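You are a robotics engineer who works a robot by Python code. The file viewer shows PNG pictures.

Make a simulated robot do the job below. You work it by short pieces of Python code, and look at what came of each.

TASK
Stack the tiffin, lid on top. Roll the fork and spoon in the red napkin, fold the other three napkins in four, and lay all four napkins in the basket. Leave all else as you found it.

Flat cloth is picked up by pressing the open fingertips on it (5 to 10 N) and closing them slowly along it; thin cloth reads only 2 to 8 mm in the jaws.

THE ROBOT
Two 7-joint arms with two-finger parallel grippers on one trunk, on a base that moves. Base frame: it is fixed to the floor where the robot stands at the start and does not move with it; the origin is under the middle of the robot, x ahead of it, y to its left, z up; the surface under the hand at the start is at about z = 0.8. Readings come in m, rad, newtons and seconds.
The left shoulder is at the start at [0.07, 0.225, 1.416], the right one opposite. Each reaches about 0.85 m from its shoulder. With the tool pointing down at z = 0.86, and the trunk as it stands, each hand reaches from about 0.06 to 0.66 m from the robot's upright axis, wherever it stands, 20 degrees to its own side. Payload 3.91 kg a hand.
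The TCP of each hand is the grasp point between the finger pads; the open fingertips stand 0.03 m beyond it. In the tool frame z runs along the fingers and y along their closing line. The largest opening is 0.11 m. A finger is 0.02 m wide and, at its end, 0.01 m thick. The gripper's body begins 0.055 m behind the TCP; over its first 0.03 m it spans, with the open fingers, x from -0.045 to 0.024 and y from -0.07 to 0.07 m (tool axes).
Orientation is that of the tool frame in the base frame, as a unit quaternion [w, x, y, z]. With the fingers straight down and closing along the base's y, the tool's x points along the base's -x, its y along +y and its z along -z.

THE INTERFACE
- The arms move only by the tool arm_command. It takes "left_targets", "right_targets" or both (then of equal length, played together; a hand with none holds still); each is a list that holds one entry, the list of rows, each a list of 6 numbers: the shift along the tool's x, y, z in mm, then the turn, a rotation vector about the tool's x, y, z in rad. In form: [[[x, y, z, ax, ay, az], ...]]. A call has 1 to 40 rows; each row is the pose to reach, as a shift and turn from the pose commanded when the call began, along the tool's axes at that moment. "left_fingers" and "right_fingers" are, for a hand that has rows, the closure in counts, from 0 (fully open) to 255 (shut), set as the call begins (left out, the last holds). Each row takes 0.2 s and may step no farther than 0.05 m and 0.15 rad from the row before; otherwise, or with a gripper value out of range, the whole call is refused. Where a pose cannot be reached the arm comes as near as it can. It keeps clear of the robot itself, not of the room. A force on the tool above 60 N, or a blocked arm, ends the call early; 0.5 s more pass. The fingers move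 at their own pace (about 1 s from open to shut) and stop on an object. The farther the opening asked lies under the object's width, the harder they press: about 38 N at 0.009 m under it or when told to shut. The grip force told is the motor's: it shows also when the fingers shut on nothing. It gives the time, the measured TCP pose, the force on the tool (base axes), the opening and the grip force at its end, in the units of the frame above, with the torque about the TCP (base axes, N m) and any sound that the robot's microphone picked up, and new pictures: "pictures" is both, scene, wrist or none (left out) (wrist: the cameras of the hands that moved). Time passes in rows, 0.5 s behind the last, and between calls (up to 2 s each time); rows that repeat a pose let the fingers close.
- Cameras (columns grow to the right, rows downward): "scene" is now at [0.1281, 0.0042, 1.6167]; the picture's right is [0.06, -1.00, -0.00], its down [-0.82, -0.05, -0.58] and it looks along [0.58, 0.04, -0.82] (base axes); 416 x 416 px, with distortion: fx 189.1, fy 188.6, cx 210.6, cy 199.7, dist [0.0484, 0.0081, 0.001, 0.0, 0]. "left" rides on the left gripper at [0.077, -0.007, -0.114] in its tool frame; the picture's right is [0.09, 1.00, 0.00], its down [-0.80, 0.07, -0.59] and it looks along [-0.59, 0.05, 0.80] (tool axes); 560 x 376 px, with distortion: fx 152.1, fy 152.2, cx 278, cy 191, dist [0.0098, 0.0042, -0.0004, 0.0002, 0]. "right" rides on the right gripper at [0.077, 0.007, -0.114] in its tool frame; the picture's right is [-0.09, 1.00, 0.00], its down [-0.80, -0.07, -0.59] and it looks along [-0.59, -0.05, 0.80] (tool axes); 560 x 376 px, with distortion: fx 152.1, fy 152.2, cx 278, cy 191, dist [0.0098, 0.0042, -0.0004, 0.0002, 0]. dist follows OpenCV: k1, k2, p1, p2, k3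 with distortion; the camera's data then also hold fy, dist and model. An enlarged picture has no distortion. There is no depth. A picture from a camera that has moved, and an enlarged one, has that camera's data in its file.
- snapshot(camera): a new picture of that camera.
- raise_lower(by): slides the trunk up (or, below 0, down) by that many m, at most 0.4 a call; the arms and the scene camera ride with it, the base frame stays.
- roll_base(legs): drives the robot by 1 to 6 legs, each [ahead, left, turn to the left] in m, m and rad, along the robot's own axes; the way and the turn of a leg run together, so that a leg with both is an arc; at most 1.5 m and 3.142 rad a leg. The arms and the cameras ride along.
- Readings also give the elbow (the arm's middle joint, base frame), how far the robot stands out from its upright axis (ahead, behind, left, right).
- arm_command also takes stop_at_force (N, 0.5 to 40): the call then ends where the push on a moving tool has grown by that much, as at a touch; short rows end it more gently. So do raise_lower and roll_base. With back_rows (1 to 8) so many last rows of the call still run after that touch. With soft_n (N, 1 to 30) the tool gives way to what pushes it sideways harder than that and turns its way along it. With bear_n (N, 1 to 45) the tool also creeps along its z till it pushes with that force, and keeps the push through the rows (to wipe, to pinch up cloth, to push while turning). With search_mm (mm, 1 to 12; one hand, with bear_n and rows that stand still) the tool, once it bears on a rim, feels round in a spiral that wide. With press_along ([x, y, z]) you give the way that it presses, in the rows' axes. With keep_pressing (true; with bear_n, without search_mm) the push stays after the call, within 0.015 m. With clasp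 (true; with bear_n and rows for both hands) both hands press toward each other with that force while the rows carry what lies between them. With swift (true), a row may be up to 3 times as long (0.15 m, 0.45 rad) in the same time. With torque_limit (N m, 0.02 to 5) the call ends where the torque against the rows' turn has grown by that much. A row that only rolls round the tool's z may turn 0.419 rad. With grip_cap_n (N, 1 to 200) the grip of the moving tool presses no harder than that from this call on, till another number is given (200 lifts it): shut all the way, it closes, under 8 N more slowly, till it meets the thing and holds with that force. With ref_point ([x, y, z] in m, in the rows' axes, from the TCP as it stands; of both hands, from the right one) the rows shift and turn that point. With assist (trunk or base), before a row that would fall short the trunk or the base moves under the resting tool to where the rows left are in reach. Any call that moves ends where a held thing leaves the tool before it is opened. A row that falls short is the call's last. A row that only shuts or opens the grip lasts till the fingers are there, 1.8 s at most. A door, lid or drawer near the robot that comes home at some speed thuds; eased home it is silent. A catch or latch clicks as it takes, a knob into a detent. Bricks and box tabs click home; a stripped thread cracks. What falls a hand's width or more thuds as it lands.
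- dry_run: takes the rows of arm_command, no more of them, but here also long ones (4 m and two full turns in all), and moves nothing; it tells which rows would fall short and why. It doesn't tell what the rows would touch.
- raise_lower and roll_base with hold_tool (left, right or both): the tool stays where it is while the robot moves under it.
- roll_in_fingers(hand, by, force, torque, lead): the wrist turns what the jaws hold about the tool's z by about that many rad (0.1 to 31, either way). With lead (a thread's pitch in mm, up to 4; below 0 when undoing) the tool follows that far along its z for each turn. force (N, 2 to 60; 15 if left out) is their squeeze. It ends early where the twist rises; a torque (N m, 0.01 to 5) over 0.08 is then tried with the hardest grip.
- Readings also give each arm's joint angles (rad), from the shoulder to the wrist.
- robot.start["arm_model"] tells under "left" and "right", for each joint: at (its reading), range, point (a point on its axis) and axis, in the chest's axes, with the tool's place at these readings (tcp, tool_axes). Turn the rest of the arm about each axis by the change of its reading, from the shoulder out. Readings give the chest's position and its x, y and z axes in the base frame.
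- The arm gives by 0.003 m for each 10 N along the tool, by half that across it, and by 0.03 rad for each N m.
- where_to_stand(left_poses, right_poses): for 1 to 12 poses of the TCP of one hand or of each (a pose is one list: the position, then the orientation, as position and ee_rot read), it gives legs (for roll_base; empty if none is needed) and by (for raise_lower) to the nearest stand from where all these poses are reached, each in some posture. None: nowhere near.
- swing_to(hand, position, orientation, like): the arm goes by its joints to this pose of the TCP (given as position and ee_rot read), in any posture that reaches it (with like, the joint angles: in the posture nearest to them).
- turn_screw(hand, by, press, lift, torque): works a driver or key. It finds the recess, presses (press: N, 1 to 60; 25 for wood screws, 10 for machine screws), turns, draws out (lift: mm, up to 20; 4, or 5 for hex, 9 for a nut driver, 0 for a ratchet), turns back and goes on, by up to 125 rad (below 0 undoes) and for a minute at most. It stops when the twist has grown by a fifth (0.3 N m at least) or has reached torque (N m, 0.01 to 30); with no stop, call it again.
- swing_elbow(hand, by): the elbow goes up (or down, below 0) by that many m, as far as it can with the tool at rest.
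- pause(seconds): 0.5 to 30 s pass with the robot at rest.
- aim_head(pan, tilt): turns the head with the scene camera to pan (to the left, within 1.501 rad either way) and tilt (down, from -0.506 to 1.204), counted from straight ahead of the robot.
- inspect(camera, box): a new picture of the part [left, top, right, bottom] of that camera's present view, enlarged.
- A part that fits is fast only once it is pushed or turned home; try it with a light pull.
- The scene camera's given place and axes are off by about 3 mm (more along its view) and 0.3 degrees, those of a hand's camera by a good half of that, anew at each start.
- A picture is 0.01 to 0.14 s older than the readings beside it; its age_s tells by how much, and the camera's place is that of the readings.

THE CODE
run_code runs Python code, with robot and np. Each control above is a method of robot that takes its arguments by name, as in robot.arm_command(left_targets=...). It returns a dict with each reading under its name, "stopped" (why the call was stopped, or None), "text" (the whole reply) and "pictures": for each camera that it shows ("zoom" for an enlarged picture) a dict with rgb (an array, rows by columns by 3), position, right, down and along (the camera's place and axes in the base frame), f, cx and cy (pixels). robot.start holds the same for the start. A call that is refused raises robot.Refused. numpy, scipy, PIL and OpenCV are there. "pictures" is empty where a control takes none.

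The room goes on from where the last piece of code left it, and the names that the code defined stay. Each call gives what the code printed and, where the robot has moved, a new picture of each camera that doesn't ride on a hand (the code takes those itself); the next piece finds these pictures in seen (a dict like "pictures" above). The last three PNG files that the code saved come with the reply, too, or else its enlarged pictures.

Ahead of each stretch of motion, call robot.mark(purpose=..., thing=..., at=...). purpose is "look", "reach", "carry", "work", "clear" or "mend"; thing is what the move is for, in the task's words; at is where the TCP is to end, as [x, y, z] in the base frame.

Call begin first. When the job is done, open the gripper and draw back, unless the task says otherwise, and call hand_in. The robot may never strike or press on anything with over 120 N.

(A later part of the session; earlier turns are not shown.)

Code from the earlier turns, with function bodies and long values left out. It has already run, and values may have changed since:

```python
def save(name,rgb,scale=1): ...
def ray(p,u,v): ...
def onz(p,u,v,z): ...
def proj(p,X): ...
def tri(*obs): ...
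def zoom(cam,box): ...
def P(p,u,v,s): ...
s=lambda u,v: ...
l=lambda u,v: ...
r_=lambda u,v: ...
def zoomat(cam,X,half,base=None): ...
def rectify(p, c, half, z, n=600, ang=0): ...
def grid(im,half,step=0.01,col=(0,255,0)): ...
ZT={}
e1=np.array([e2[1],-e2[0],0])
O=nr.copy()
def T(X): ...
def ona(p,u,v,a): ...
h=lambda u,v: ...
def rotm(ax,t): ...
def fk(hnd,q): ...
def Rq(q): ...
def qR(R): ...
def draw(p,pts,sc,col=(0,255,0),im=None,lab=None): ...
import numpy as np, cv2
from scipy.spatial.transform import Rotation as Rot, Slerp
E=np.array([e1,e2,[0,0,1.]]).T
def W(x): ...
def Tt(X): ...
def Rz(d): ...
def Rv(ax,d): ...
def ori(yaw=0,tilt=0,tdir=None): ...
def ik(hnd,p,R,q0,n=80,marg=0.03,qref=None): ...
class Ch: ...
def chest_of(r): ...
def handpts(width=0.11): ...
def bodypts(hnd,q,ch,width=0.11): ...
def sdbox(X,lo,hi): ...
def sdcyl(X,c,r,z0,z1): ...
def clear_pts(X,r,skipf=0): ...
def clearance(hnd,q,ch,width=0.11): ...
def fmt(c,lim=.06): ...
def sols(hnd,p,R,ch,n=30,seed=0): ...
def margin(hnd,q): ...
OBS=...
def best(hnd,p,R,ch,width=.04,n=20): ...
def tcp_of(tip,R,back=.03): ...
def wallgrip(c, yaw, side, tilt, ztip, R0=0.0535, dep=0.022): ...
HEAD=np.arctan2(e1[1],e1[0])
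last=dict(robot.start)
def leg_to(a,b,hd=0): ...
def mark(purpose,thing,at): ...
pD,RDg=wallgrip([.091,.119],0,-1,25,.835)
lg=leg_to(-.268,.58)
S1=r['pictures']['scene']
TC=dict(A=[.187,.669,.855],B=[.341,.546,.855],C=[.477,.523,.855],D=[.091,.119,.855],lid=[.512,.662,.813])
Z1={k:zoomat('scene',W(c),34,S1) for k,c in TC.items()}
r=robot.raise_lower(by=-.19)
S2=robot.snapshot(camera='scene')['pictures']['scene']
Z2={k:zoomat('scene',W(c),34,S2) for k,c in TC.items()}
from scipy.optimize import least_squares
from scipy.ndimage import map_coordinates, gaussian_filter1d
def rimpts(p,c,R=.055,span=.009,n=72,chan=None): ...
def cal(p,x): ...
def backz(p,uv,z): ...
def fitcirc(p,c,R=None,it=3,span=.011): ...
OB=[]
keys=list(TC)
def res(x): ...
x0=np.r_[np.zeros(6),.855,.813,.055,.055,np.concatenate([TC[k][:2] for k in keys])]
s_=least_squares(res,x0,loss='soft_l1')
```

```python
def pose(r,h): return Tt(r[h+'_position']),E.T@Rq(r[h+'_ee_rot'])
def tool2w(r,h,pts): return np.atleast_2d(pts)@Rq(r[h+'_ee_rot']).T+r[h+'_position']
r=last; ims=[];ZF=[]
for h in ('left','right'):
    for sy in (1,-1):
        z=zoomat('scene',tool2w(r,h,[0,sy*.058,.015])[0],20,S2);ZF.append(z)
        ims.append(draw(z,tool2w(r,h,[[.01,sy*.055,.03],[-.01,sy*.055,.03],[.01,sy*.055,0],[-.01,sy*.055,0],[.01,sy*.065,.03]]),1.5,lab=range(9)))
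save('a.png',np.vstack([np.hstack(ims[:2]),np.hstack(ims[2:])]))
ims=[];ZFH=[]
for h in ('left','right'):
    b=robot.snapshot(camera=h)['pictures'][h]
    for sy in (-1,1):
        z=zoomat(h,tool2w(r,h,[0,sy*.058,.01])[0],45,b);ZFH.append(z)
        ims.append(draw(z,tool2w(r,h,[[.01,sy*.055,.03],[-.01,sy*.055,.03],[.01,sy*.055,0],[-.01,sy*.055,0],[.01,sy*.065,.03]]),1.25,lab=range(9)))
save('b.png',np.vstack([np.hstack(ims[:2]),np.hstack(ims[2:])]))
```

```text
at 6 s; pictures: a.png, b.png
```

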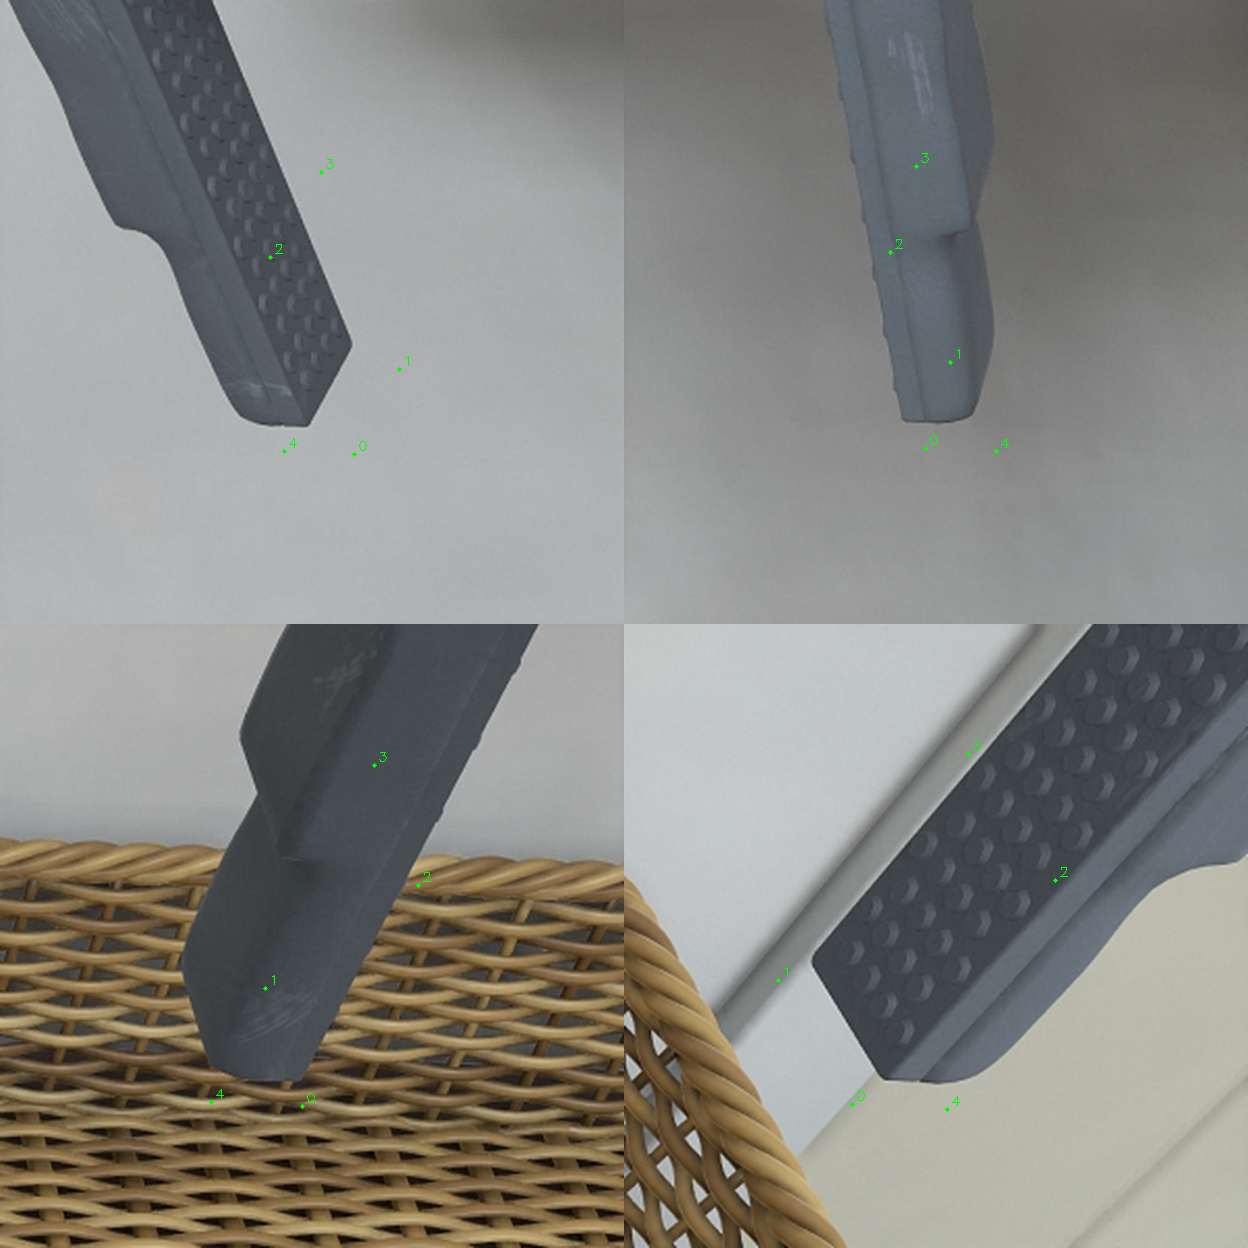

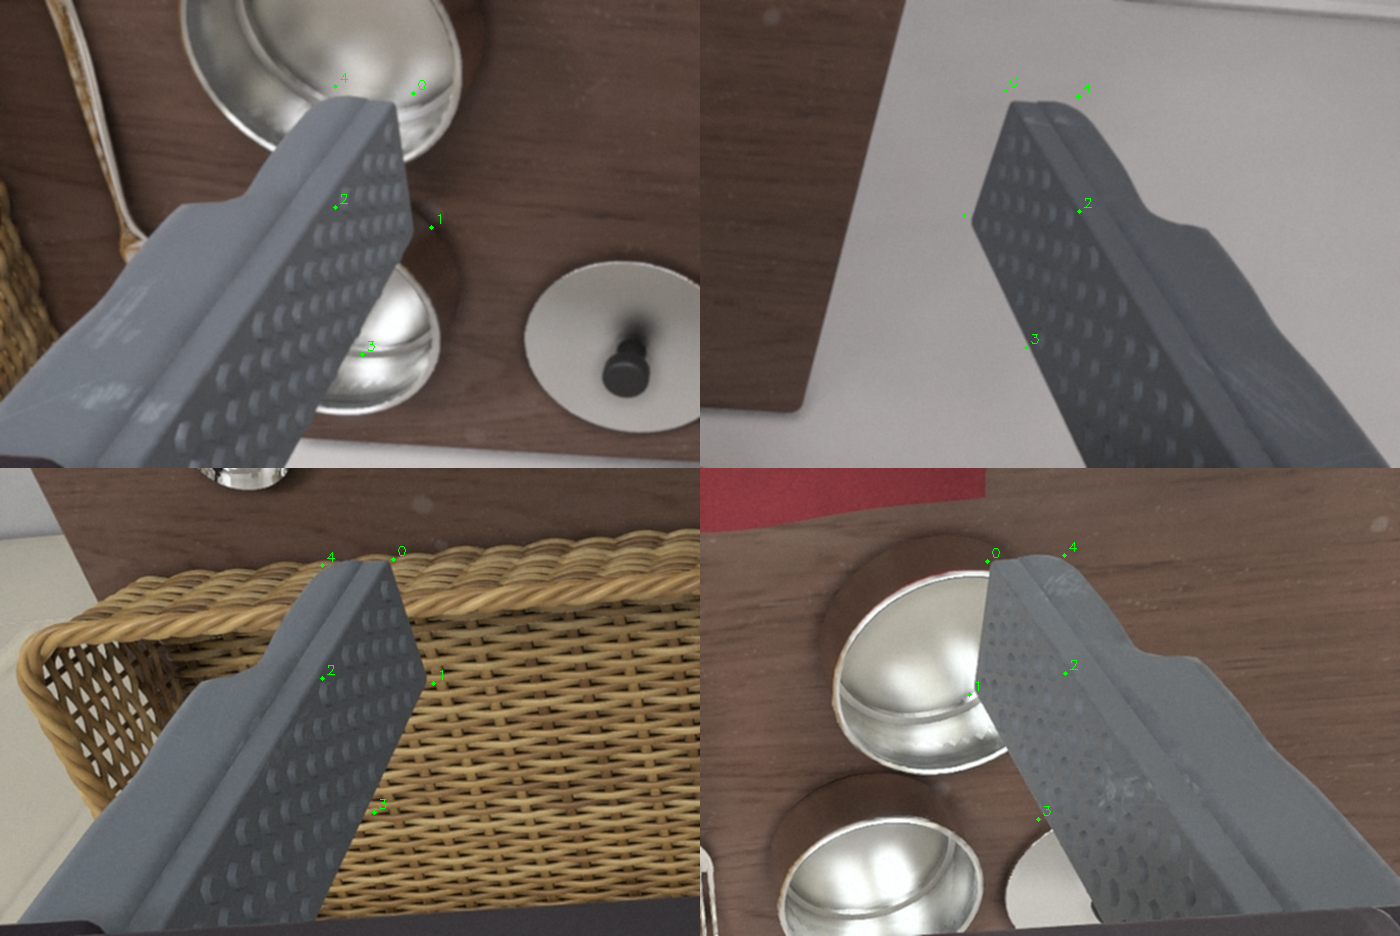

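```python
FO=[]
def addf(cam,p,h,x,sy,u,v,sc): FO.append((cam,p,last[h+'_position'],Rq(last[h+'_ee_rot']),x,sy,np.array([(u+.5)/sc-.5,(v+.5)/sc-.5]),h))
for i,h,x,sy,u,v in ((0,'left',1,1,307,428),(0,'left',-1,1,353,344),(1,'left',1,-1,278,422),(2,'right',1,1,301,457),(3,'right',1,-1,260,456),(3,'right',-1,-1,187,337)): addf('scene',ZF[i],h,x,sy,u,v,1.5)
for i,h,x,sy,u,v in ((0,'left',1,-1,394,101),(0,'left',-1,-1,413,232),(1,'left',1,1,311,101),(1,'left',-1,1,271,221),(2,'right',1,-1,390,93),(2,'right',-1,-1,427,216),(3,'right',1,1,291,92),(3,'right',-1,1,275,224)): addf(h,ZFH[i],h,x,sy,u,v,1.25)
OB2=[('scene',)+o for o in OB]
for h,ks in (('left',['A','lid','D']),('right',['A','D'])):
    b=robot.snapshot(camera=h)['pictures'][h]
    for k in ks:
        u,v=proj(b,W(TC[k]))[0]
        if not(30<u<530 and 25<v<350): print('out',h,k,u,v); continue
        z=zoomat(h,W(TC[k]),70,b); c,R_,uv,e=fitcirc(z,TC[k]); print(h,k,c,round(R_,4),len(uv),round(e,5)); OB2.append((h,k,z,uv))
CI={'scene':0,'left':6,'right':12}
def res(x):
    out=[]
    for cam,k,p,uv in OB2:
        i=keys.index(k); z=x[19] if k=='lid' else x[18]; R_=x[21] if k=='lid' else x[20]
        X=backz(cal(p,x[CI[cam]:CI[cam]+6]),uv,z); out.append((np.linalg.norm(X[:,:2]-x[22+2*i:24+2*i],axis=1)-R_)/.0005/5)
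    for cam,p,tp,R,sx,sy,uv,h in FO:
        X=np.array(tp)+R@np.array([sx*.01,sy*(.055+x[32]),.03+x[33]]); q=cal(p,x[CI[cam]:CI[cam]+6])
        dep=(X-q['position'])@q['along']; out.append((proj(q,X)[0]-uv)*dep/q['f']/(.001 if cam=='scene' else .0004))
    out+= [x[:3]/.005,x[3:6]/np.array([.003,.003,.006]),x[6:9]/.003,x[9:12]/.002,x[12:15]/.003,x[15:18]/.002,x[32:34]/.0005]
    return np.concatenate(out)
x0=np.r_[np.zeros(18),.855,.813,.055,.055,np.concatenate([TC[k][:2] for k in keys]),0,0]
s_=least_squares(res,x0,loss='soft_l1');x=s_.x
print(x[:18].reshape(3,6),x[18:22],x[22:32].reshape(-1,2),x[32:]);print(s_.fun[-48:])
print(np.sqrt(np.diag(np.linalg.inv(s_.jac.T@s_.jac))))
CAL={c:x[i:i+6].copy() for c,i in CI.items()}
for k,uv in dict(NL=(411,704),NR=(684,811),spot3=(789,583)).items(): pass
```

```text
left A [0.1889 0.6652 0.855 ] 0.0546 72 0.00019
left lid [0.5127 0.6575 0.813 ] 0.0552 72 0.00018
out left D -69.9803318890551 -12.06572330074556
right A [0.1869 0.6643 0.855 ] 0.0546 72 0.0002
right D [0.0909 0.122  0.855 ] 0.0543 72 0.00031
[[-0.0006  0.0004 -0.0005  0.0027  0.0007  0.0067]
 [ 0.0014  0.0039  0.0011  0.0001 -0.001   0.002 ]
 [-0.0017 -0.0006  0.0001  0.0001 -0.0001 -0.0006]] [0.8506 0.8092 0.055  0.0549] [[0.1888 0.6669]
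 [0.3423 0.5449]
 [0.4779 0.521 ]
 [0.0916 0.1189]
 [0.513  0.66  ]] [ 0.0009 -0.0001]
[-0.2865 -0.0869 -0.1418 -0.3777 -0.0356  0.0847 -0.1794  0.288   0.3592  0.3444 -0.0415 -0.4069  0.1998 -0.7971  0.0977  0.8681 -0.0299 -1.2263
 -0.6884  0.8777 -0.5432 -0.5052  0.5586 -0.5295  0.3179  0.2042 -0.3417  0.3839 -0.1263  0.0899 -0.1082  0.8911  0.249   1.1247  0.4537  1.2838
  0.3548  0.0559 -0.495   0.9818 -0.5679 -0.2051  0.0278  0.0578 -0.0352 -0.3189  1.7422 -0.2317]
[0.0008 0.0009 0.001  0.0007 0.0007 0.0008 0.0014 0.0017 0.0021 0.0004 0.0005 0.001  0.0017 0.0012 0.0014 0.0004 0.0005 0.0008 0.0009 0.0014 0.0001
 0.0002 0.0006 0.0005 0.0006 0.0005 0.0007 0.0005 0.0007 0.0007 0.0012 0.0006 0.0003 0.0005]
at 6 s; pictures: 059_zoom.png, 061_zoom.png, 062_zoom.png
```

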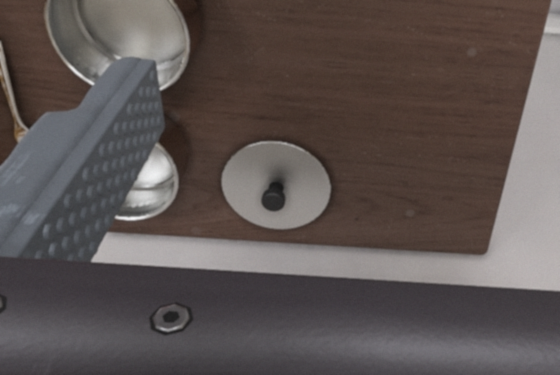

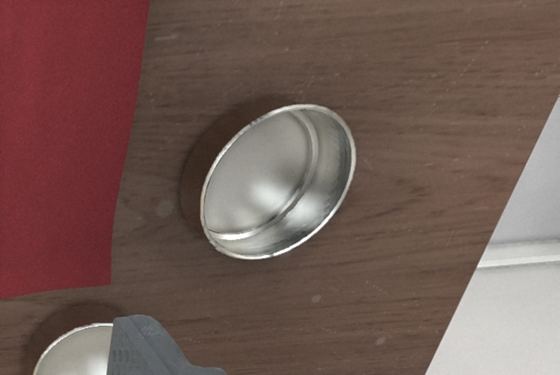

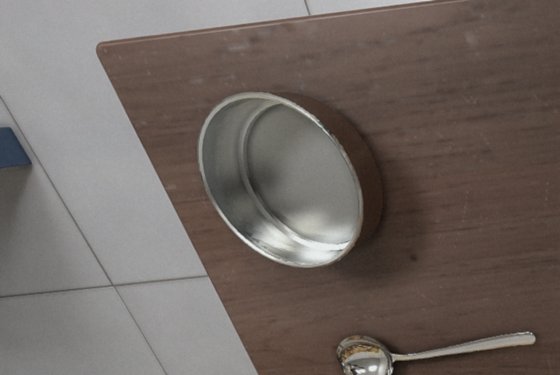

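```python
src2=r'''
def snap(cam): return cal(robot.snapshot(camera=cam)['pictures'][cam],CAL[cam])
def zat(cam,x,half):
    return cal(zoomat(cam,W(x),half),CAL[cam])
CMD={}
def sync(h=None):
    for k in ([h] if h else ['left','right']): CMD[k]=pose(last,k)
def cnt(w): return int(round(np.clip(255*(1-w/.11),0,255)))
def ang(Ra,Rb): return float(np.linalg.norm(Rot.from_matrix(Ra.T@Rb).as_rotvec()))
def dense(start,wps,rnd=.04,m=60):
    P=[np.array(start[0],float)]+[np.array(w[0],float) for w in wps]; Rs=[start[1]]+[w[1] for w in wps]
    seg=[max(np.linalg.norm(P[i+1]-P[i]),ang(Rs[i],Rs[i+1])/3,1e-6) for i in range(len(P)-1)]
    S=np.r_[0,np.cumsum(seg)]; sl=Slerp(S,Rot.from_matrix(np.array(Rs)))
    t=np.linspace(0,S[-1],m*len(seg)+1); Pp=np.array([np.interp(t,S,np.array(P)[:,k]) for k in range(3)]).T; Q=sl(np.clip(t,0,S[-1]))
    Qq=Q.as_quat()
    for i in range(1,len(P)-1):
        d=min(rnd,seg[i-1]/2,seg[i]/2)
        if d<=0: continue
        idx=np.where(np.abs(t-S[i])<d)[0]; u=((t[idx]-S[i]+d)/(2*d))[:,None]
        pa=P[i]+(P[i-1]-P[i])*d/seg[i-1]; pb=P[i]+(P[i+1]-P[i])*d/seg[i]
        Pp[idx]=(1-u)**2*pa+2*u*(1-u)*P[i]+u**2*pb
        Ri=Rot.from_matrix(Rs[i]); ra=(Ri.inv()*sl(S[i]-d)).as_rotvec(); rb=(Ri.inv()*sl(S[i]+d)).as_rotvec()
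        if len(idx): Qq[idx]=(Ri*Rot.from_rotvec((1-u)**2*ra+u**2*rb)).as_quat()
    return t,Pp,Rot.from_quat(Qq)
def ease(n,a=.25,b=.3):
    x=np.linspace(0,1,400); v=np.minimum(1,np.minimum(.25+.75*x/max(a,1e-6),.15+.85*(1-x)/max(b,1e-6))); s=np.r_[0,np.cumsum((v[1:]+v[:-1])/2)]
    return np.interp(np.arange(1,n+1)/n,x,s/s[-1]), 399/s[-1]
def sample(start,wps,v=.2,n=None,rnd=.04,ea=(.25,.3)):
    t,Pp,Q=dense(start,wps,rnd); pk=ease(5,*ea)[1]
    if n is None: n=max(2,int(np.ceil(t[-1]*pk/(v*.2))))
    u=ease(n,*ea)[0]*t[-1]; sl=Slerp(t,Q)
    return [(np.array([np.interp(x,t,Pp[:,k]) for k in range(3)]),sl(min(x,t[-1])).as_matrix()) for x in u]
def rows_of(start,poses):
    p0,R0=start; return [[float(v) for v in np.r_[R0.T@(p-p0)*1000,Rot.from_matrix(R0.T@R).as_rotvec()]] for p,R in poses]
def simul(h,poses,width=None,q=None,show=True):
    ch=chest_of(last); q=np.array(last[h+'_joint angles']) if q is None else q; worst={};em=0;mg=9
    for p,R in poses:
        q,e=ik(h,*ch.to(p,R),q); em=max(em,e); mg=min(mg,margin(h,q))
        for k,v in clearance(h,q,ch,last[h+'_grip_width'] if width is None else width).items(): worst[k]=min(worst.get(k,9),v)
    if show: print(' sim',h,len(poses),'rows err %.4f margin %.2f'%(em,mg),fmt(worst),'q',np.round(q,2))
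    return q,em,worst
def plan(left=None,right=None,v=.2,n=None,rnd=.04,ea=(.25,.3),hold=0,pre=0,start=None):
    ws={k:w for k,w in (('left',left),('right',right)) if w is not None}; s0=start or CMD
    if n is None: n=max(len(sample(s0[k],w,v,None,rnd,ea)) for k,w in ws.items())
    out={k:sample(s0[k],w,v,n,rnd,ea) for k,w in ws.items()}
    return {k:[s0[k]]*pre+o+[o[-1]]*hold for k,o in out.items()}
def dry(pl,sim=True,width=None):
    if sim:
        for k,ps in pl.items(): simul(k,ps,width)
    t=robot.dry_run(**{k+'_targets':[rows_of(CMD[k],ps)] for k,ps in pl.items()})['text']; print(' dry:',t); return t
def report(r,hs):
    for h in hs:
        p,R=pose(r,h); tip=p+R[:,2]*.03
        print(h,'tcp',np.round(p,4),'tip',np.round(tip,4),'err mm',np.round((p-CMD[h][0])*1000,1),'%.3f rad'%ang(R,CMD[h][1]),'F',np.round(np.array(r[h+'_ft_force'])@E,1),'M',np.round(np.array(r[h+'_ft_torque'])@E,2),'w',r[h+'_grip_width'],'gf',r[h+'_grip_force'],'q',np.round(r[h+'_joint angles'],2))
    known=('clock','left_','right_','trunk travel','robot x','stands out','chest ','head pan')
    ex=[l for l in r['text'].split('\n') if not l.startswith(known)]
    print('t',r['clock'],'chest z',r['chest position'][2],'stopped:',r['stopped'],*ex)
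def run(pl,lw=None,rw=None,**kw):
    a={k+'_targets':[rows_of(CMD[k],ps)] for k,ps in pl.items()}
    if lw is not None: a['left_fingers']=cnt(lw)
    if rw is not None: a['right_fingers']=cnt(rw)
    r=robot.arm_command(**a,**kw); last.update(r)
    for k,ps in pl.items(): CMD[k]=ps[-1]
    report(r,pl.keys())
    for k in pl:
        p,R=pose(r,k)
        if r['stopped'] or 'bear_n' in kw or 'soft_n' in kw or np.linalg.norm(p-CMD[k][0])>.006 or ang(R,CMD[k][1])>.04: sync(k); print('  (synced',k,')')
    return r
def still(hs,n=1): return {k:[CMD[k]]*n for k in hs}
def swing_check(h,p,R,like):
    ch=chest_of(last); q,e=ik(h,*ch.to(p,R),like,qref=np.array(like)); q0=np.array(last[h+'_joint angles']); worst={};tr=[]
    for t in np.linspace(0,1,21):
        qq=q0+(q-q0)*t; tr.append(fk(h,qq)[0]@ch.R.T+ch.p)
        for k,v in clearance(h,qq,ch,last[h+'_grip_width']).items(): worst[k]=min(worst.get(k,9),v)
    print(h,'q',np.round(q,2),'e %.4f'%e,fmt(worst,.15),'elbow',fk(h,q)[2][3]@ch.R.T+ch.p); print(np.array(tr)[::4]); return q
def swing(h,p,R,q):
    r=robot.swing_to(hand=h,position=[float(x) for x in W(p)],orientation=qR(E@R),like=[float(x) for x in q]); last.update(r); CMD[h]=(np.array(p,float),R); report(r,[h]); return r
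def up(pr,dz,da=0,db=0): return (pr[0]+np.array([da,db,dz]),pr[1])
'''
exec(src2); sync()
TC=dict(A=[.1888,.6669,.8506],B=[.3423,.5449,.8506],C=[.4779,.521,.8506],D=[.0916,.1189,.8506],lid=[.513,.66,.8092])
ZTAB=.801; OBS['table']=('b',[0,0,.77],[.595,.897,ZTAB])
SX=np.array([.32,.79])
gD=wallgrip(TC['D'],0,-1,25,.826,dep=.025)
qr=swing_check('right',*up(gD,.12,-.02),[.1,1.0,-.4,2.0,-.9,-.8,1.7])
gA=wallgrip(TC['A'],-10,1,30,.826,dep=.025)
wL=up(gA,.17,-.04,.2)
ql=swing_check('left',*wL,[.5,1.0,-.9,2.0,-.9,-.8,1.9])
sD=wallgrip(SX,20,-1,25,.826,dep=.025)
ps=sample(up(gD,.12,-.02),[gD,up(gD,.08),(np.array([.2,.45,.96]),ori(12,25)),up(sD,.07),sD])
simul('right',ps,.03,qr)
```

```text
right q [ 0.61  2.21 -1.13  2.14 -0.53  0.16  1.78] e 0.0000 {'table': 0.141} elbow [-0.2884  0.1043  1.3649]
[[0.1253 0.3835 1.2304]
 [0.1531 0.283  1.2048]
 [0.1524 0.1888 1.168 ]
 [0.1312 0.1159 1.1149]
 [0.0993 0.0738 1.0475]
 [0.0648 0.0653 0.9732]]
left q [ 0.8   1.77 -0.76  2.34 -1.04 -0.11  2.04] e 0.0000 {'shelf': 0.109} elbow [-0.217   1.1025  1.2673]
[[0.2147 0.7387 1.2012]
 [0.1967 0.7025 1.1168]
 [0.1861 0.7012 1.073 ]
 [0.1858 0.7477 1.0439]
 [0.1764 0.8321 1.0221]
 [0.1505 0.921  1.022 ]]
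 sim right 32 rows err 0.0001 margin 0.03 {'table': 0.021} q [ 1.3  -0.3  -1.62  0.64 -0.99 -0.4   2.03]
at 6 s; pictures: none, as the robot has not moved
```

```python
mark('reach','tiffin',wL[0]); swing('left',*wL,ql)
mark('reach','tiffin',gD[0]); swing('right',*up(gD,.12,-.02),qr)
pl=plan(right=[up(gD,.05),gD],v=.12); dry(pl,width=.036)
dry(plan(right=[gD,up(gD,.08),(np.array([.2,.45,.96]),ori(12,25)),up(sD,.07),sD],v=.25),width=.01)
z=zat('right',TC['D'],90); c,R_,uv,e=fitcirc(z,TC['D']); print(c,R_,len(uv),e)
save('a.png',snap('right')['rgb'],2)
```

```text
left tcp [0.15   0.9211 1.0225] tip [0.1648 0.9184 0.9965] err mm [-0.4  0.1  0.5] 0.002 rad F [-0.4 -1.8 -1.3] M [ 0.21 -0.12  0.03] w 0.11 gf 0.0 q [ 0.78  1.79 -0.75  2.35 -1.03 -0.1   2.05]
t 10.7 chest z 1.2254 stopped: None
right tcp [0.0646 0.0659 0.9736] tip [0.0772 0.0658 0.9464] err mm [-0.1  0.5  0.4] 0.005 rad F [1.9 0.9 1. ] M [ 0.03  0.46 -0.12] w 0.11 gf 0.0 q [ 0.63  2.22 -1.14  2.15 -0.54  0.16  1.78]
t 15.1 chest z 1.2259 stopped: None
 sim right 7 rows err 0.0001 margin 0.39 {'table': 0.021} q [ 0.51  1.88 -1.27  1.93 -0.37 -0.03  1.67]
 dry: every row is in reach
 sim right 26 rows err 0.0002 margin 0.03 {'table': 0.021} q [ 1.29 -0.31 -1.6   0.62 -0.98 -0.4   2.01]
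 dry: every row is in reach
[0.0924 0.1193 0.8506] 0.05526279523030486 72 0.0002251570308838824
at 15 s; pictures: scene, a.png
```

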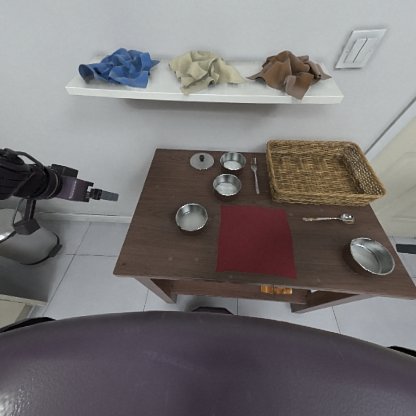

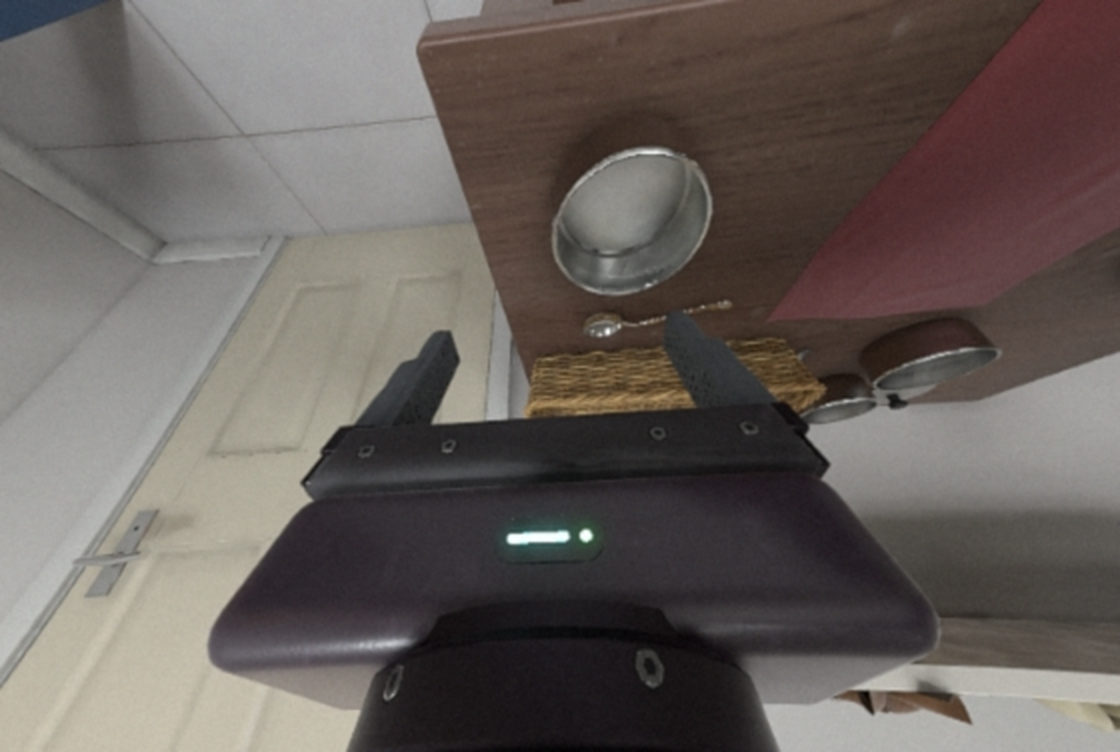

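```python
gD=wallgrip([.092,.119],0,-1,25,.826,dep=.025)
mark('reach','tiffin',gD[0])
run(plan(right=[up(gD,.05),gD],v=.14),rw=.03)
run(still(['right']),rw=0)
z=zat('right',TC['D'],120); c,R_,uv,e=fitcirc(z,TC['D']); print(c,R_,len(uv),e)
save('a.png',z['rgb'],2)
```

```text
right tcp [0.0844 0.0649 0.8527] tip [0.097  0.065  0.8255] err mm [-0.7 -0.6 -0.5] 0.007 rad F [1.8 0.9 3.1] M [-0.01  0.46  0.02] w 0.0302 gf 0.1 q [ 0.52  1.89 -1.28  1.94 -0.36 -0.03  1.68]
t 16.7 chest z 1.2259 stopped: None right joints allow a turn about the tool's z of: [1.396, -5.236]
right tcp [0.0846 0.0658 0.8534] tip [0.0971 0.0657 0.8262] err mm [-0.6  0.3  0.2] 0.005 rad F [1.7 0.6 3.1] M [ 0.08  0.37 -0.07] w 0.0042 gf 37.9 q [ 0.52  1.89 -1.28  1.95 -0.36 -0.04  1.68]
t 17.6 chest z 1.2259 stopped: None right joints allow a turn about the tool's z of: [1.396, -5.236]
[0.0926 0.1182 0.8506] 0.05726120356697275 64 0.0006182149002263923
at 18 s; pictures: scene, a.png
```

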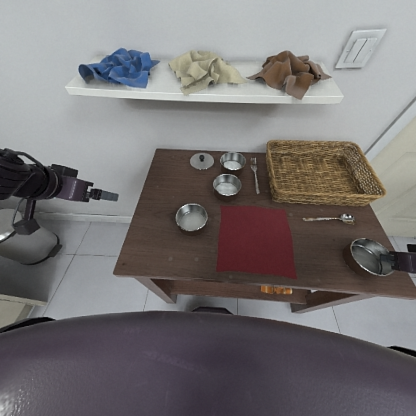

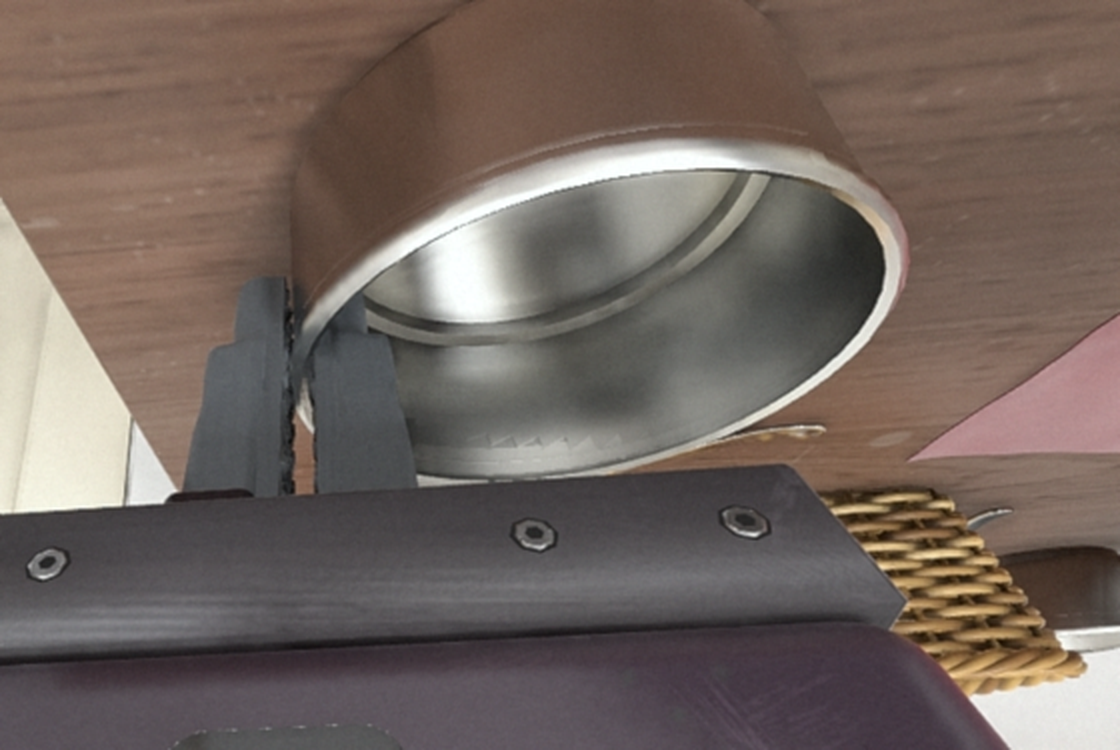

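```python
mark('carry','tiffin',sD[0])
pl=plan(right=[up(gD,.08),(np.array([.19,.45,.96]),ori(12,25)),up(sD,.085),up(sD,.008)],v=.24,rnd=.05)
simul('right',pl['right'])
run(pl)
z=zat('scene',[SX[0],SX[1],.85],45); c,R_,uv,e=fitcirc(z,[SX[0],SX[1],.8586]); print(c,R_,len(uv),e)
save('a.png',z['rgb'],2); save('b.png',snap('left')['rgb'],2)
```

```text
sim right 24 rows err 0.0002 margin 0.03 {'table': 0.029} q [ 1.32 -0.31 -1.63  0.64 -1.   -0.38  2.05]
right tcp [0.3323 0.7367 0.8615] tip [0.3442 0.7409 0.8343] err mm [ 0.4 -0.7  0.3] 0.003 rad F [ 1.5  0.8 -0.7] M [-0.06  0.4   0.05] w 0.004 gf 37.7 q [ 1.38 -0.28 -1.75  0.73 -1.   -0.3   2.18]
t 23.5 chest z 1.2264 stopped: None right joints allow a turn about the tool's z of: [1.92, -1.396]
[0.3198 0.7879 0.8586] 0.0554262287310597 60 0.00023597213819251048
at 23 s; pictures: scene, a.png, b.png
```

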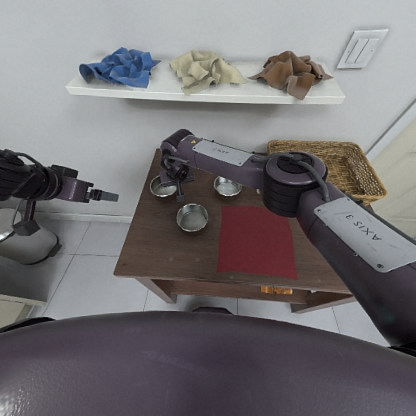

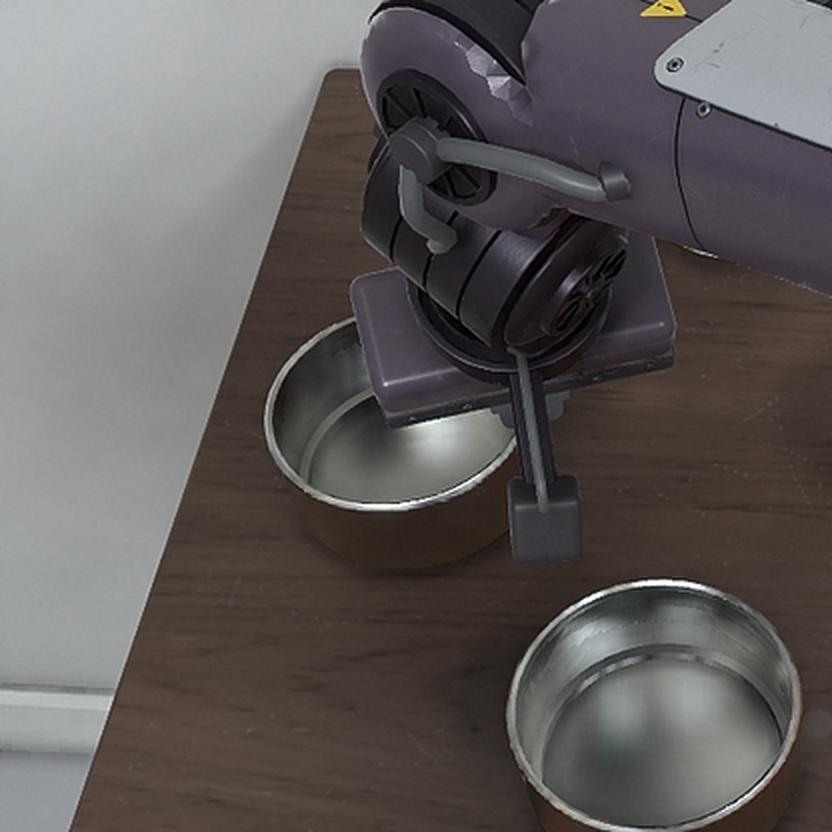

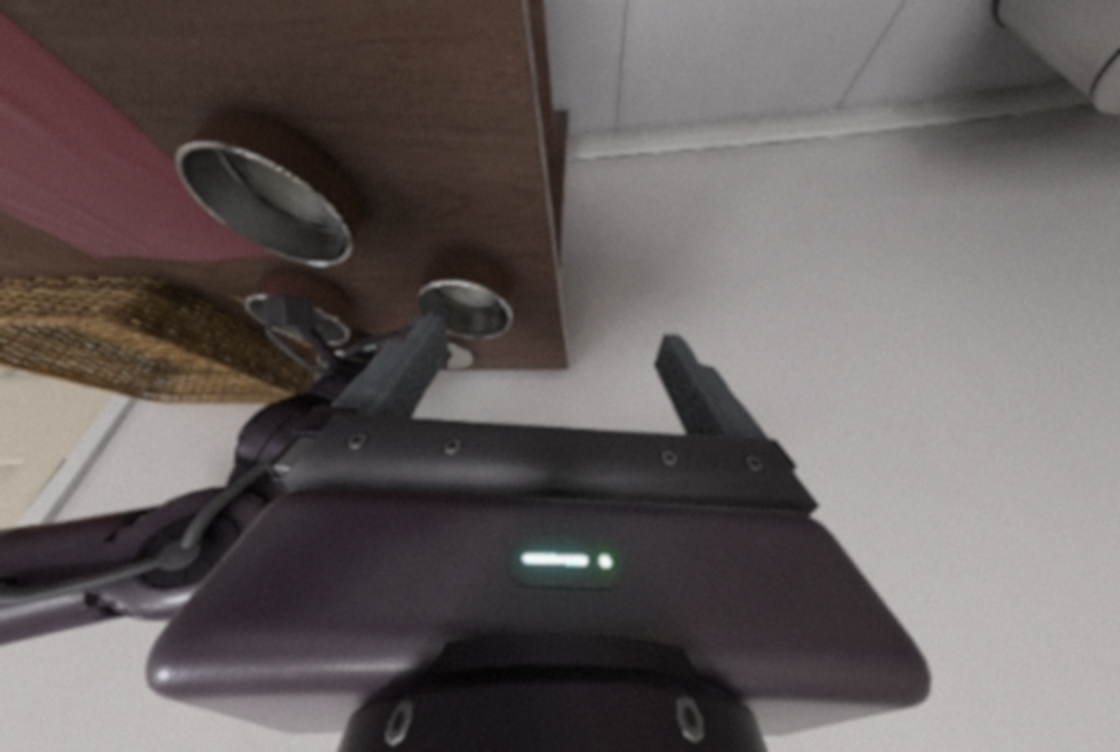

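```python
run(plan(right=[up(sD,-.004)],n=4,ea=(0,0)),stop_at_force=5)
mark('clear','tiffin',[.17,.2,1.02])
run(still(['right']),rw=.03)
wR=(np.array([.17,.2,1.02]),ori(70,12,10))
plr=plan(right=[up(CMD['right'],.1,-.03,-.01),(np.array([.2,.5,1.0]),ori(35,22,15)),wR],v=.24,rnd=.05)
n=len(plr['right']); pll=plan(left=[up(gA,.12,-.01,.01),up(gA,.075)],v=.2,rnd=.05)
pl={'right':plr['right'],'left':[CMD['left']]*(n-len(pll['left']))+pll['left']}
print(n,len(pll['left'])); dry(pl)
```

```text
right tcp [0.3326 0.7379 0.8534] tip [0.3443 0.7423 0.8262] err mm [0.7 0.5 4.2] 0.006 rad F [1.8 0.3 0.9] M [-0.05  0.34  0.07] w 0.004 gf 38.0 q [ 1.36 -0.3  -1.75  0.69 -0.98 -0.29  2.16]
t 25.0 chest z 1.2263 stopped: stopped in row 4 (right hand): the force on the tool changed by as much as was asked; the commanded pose now lies on the row's line, as far along as the tool got right joints allow a turn about the tool's z of: [1.92, -1.222] stopped in row 4 (right hand): the force on the tool changed by as much as was asked; the commanded pose now lies on the row's line, as far along as the tool got
  (synced right )
right tcp [0.3318 0.7378 0.8531] tip [0.3437 0.742  0.8259] err mm [-0.8 -0.1 -0.3] 0.009 rad F [2.2 0.  0.8] M [0.09 0.4  0.06] w 0.03 gf 0.1 q [ 1.36 -0.29 -1.76  0.7  -0.98 -0.3   2.16]
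t 25.8 chest z 1.2264 stopped: None right joints allow a turn about the tool's z of: [1.92, -1.222]
18 8
 sim right 18 rows err 0.0001 margin 0.03 {'table': 0.036} q [ 2.19  1.41 -2.07  1.97 -1.44  0.06  0.9 ]
 sim left 18 rows err 0.0001 margin 0.03 {} q [ 1.15  0.89 -1.33  2.15 -1.32 -0.71  2.49]
 dry: every row is in reach
at 26 s; pictures: scene
```

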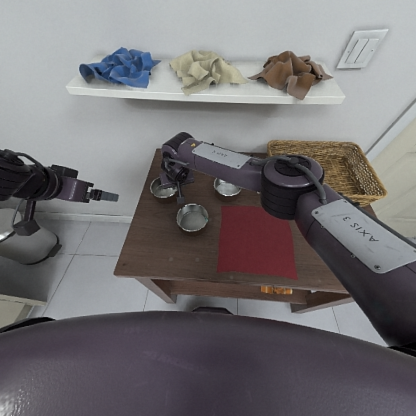

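```python
mark('reach','tiffin',gA[0])
run(pl,lw=.03)
for cam,half in (('scene',34),('left',80)):
    for nm,c0 in (('S',[.32,.788,.8506]),('A',TC['A'])):
        z=zat(cam,c0,half); c,R_,uv,e=fitcirc(z,c0); print(cam,nm,c,R_,len(uv),e)
save('a.png',snap('left')['rgb'],2)
```

```text
right tcp [0.1673 0.2005 1.0199] tip [0.1737 0.2015 0.9906] err mm [-2.7  0.5 -0.1] 0.011 rad F [ 1.3 -0.1  0.7] M [0.06 0.22 0.  ] w 0.03 gf 0.0 q [ 2.13  1.44 -1.99  2.01 -1.46  0.04  0.92]
left tcp [0.1897 0.7207 0.9273] tip [0.2044 0.7181 0.9013] err mm [-0.7 -0.2  0.3] 0.005 rad F [-1.4 -1.2  0.4] M [ 0.03 -0.17  0.25] w 0.0304 gf 0.0 q [ 1.25  0.92 -1.44  2.18 -1.27 -0.68  2.51]
t 30.5 chest z 1.2265 stopped: None left joints allow a turn about the tool's z of: [5.76, -0.524] right joints allow a turn about the tool's z of: [2.094, -3.84]
scene S [0.3195 0.7889 0.8506] 0.05540565295229003 45 0.0001884053408047759
scene A [0.1887 0.6669 0.8506] 0.05490957753468499 66 0.000210687818644726
left S [0.3222 0.7878 0.8506] 0.0575642040918647 48 0.00031463338891457235
left A [0.1907 0.6657 0.8506] 0.0558300801282002 64 0.0002079245891212604
at 30 s; pictures: scene, a.png
```

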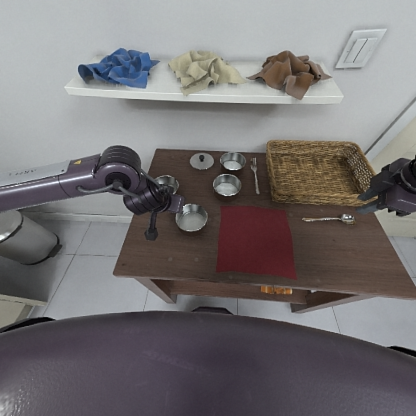

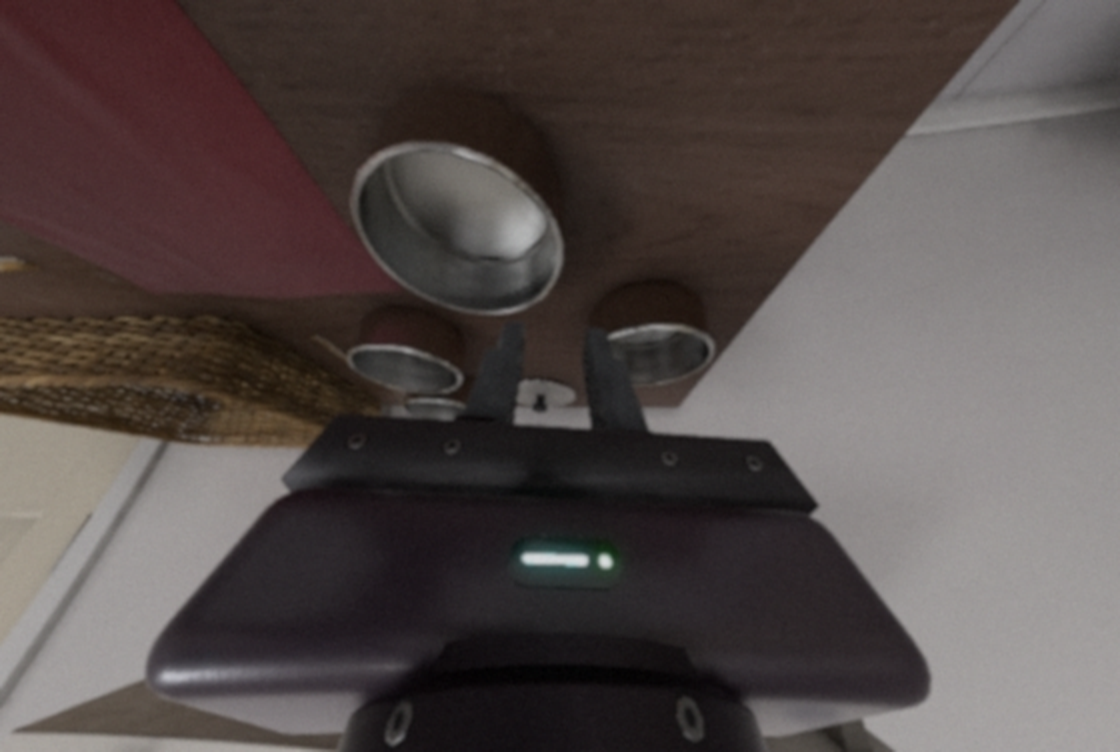

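```python
SX=np.array([.3196,.7887])
run(plan(left=[gA],v=.12))
run(still(['left']),lw=0)
zA0=zat('left',TC['A'],130)
sA=wallgrip(SX,-10,1,30,.826,dep=.025)
mark('carry','tiffin',up(sA,.045)[0])
pl=plan(left=[up(gA,.08),up(sA,.085),up(sA,.058)],v=.2,rnd=.04); dry(pl)
run(pl)
z=zat('scene',[SX[0],SX[1],.87],40); save('a.png',z['rgb'],2.5)
c,R_,uv,e=fitcirc(z,[SX[0],SX[1],.8506+.058]); print(c,R_,len(uv),e)
zA1=zat('left',[SX[0],SX[1],.89],130); save('b.png',zA1['rgb'],2)
```

```text
left tcp [0.19   0.721  0.8518] tip [0.2047 0.7184 0.8258] err mm [-0.4  0.1 -0.2] 0.005 rad F [ 0.2 -1.6  1.8] M [0.12 0.17 0.27] w 0.0304 gf 0.1 q [ 1.09  0.92 -1.54  2.06 -0.94 -0.8   2.24]
t 31.8 chest z 1.2265 stopped: None left joints allow a turn about the tool's z of: [5.76, -0.873]
left tcp [0.19   0.7202 0.8525] tip [0.2046 0.7176 0.8264] err mm [-0.4 -0.7  0.5] 0.007 rad F [-0.3 -0.6  2.2] M [-0.1   0.05  0.04] w 0.0047 gf 38.2 q [ 1.09  0.92 -1.54  2.06 -0.95 -0.8   2.24]
t 32.6 chest z 1.2265 stopped: None left joints allow a turn about the tool's z of: [5.76, -0.873]
 sim left 10 rows err 0.0002 margin 0.25 {'table': 0.034} q [ 1.22  1.02 -1.39  1.68 -0.96 -0.4   1.89]
 dry: every row is in reach
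left tcp [0.3208 0.8429 0.9092] tip [0.3355 0.8403 0.8832] err mm [-0.5  0.2 -0.8] 0.005 rad F [ 0.4 -1.   0.8] M [0.05 0.13 0.15] w 0.0046 gf 38.0 q [ 1.23  1.03 -1.4   1.7  -0.96 -0.4   1.89]
t 35.2 chest z 1.2265 stopped: None left joints allow a turn about the tool's z of: [5.236, -1.222]
[0.3156 0.7906 0.9086] 0.05590189638776617 61 0.0003653288231793006
at 35 s; pictures: scene, a.png, b.png
```

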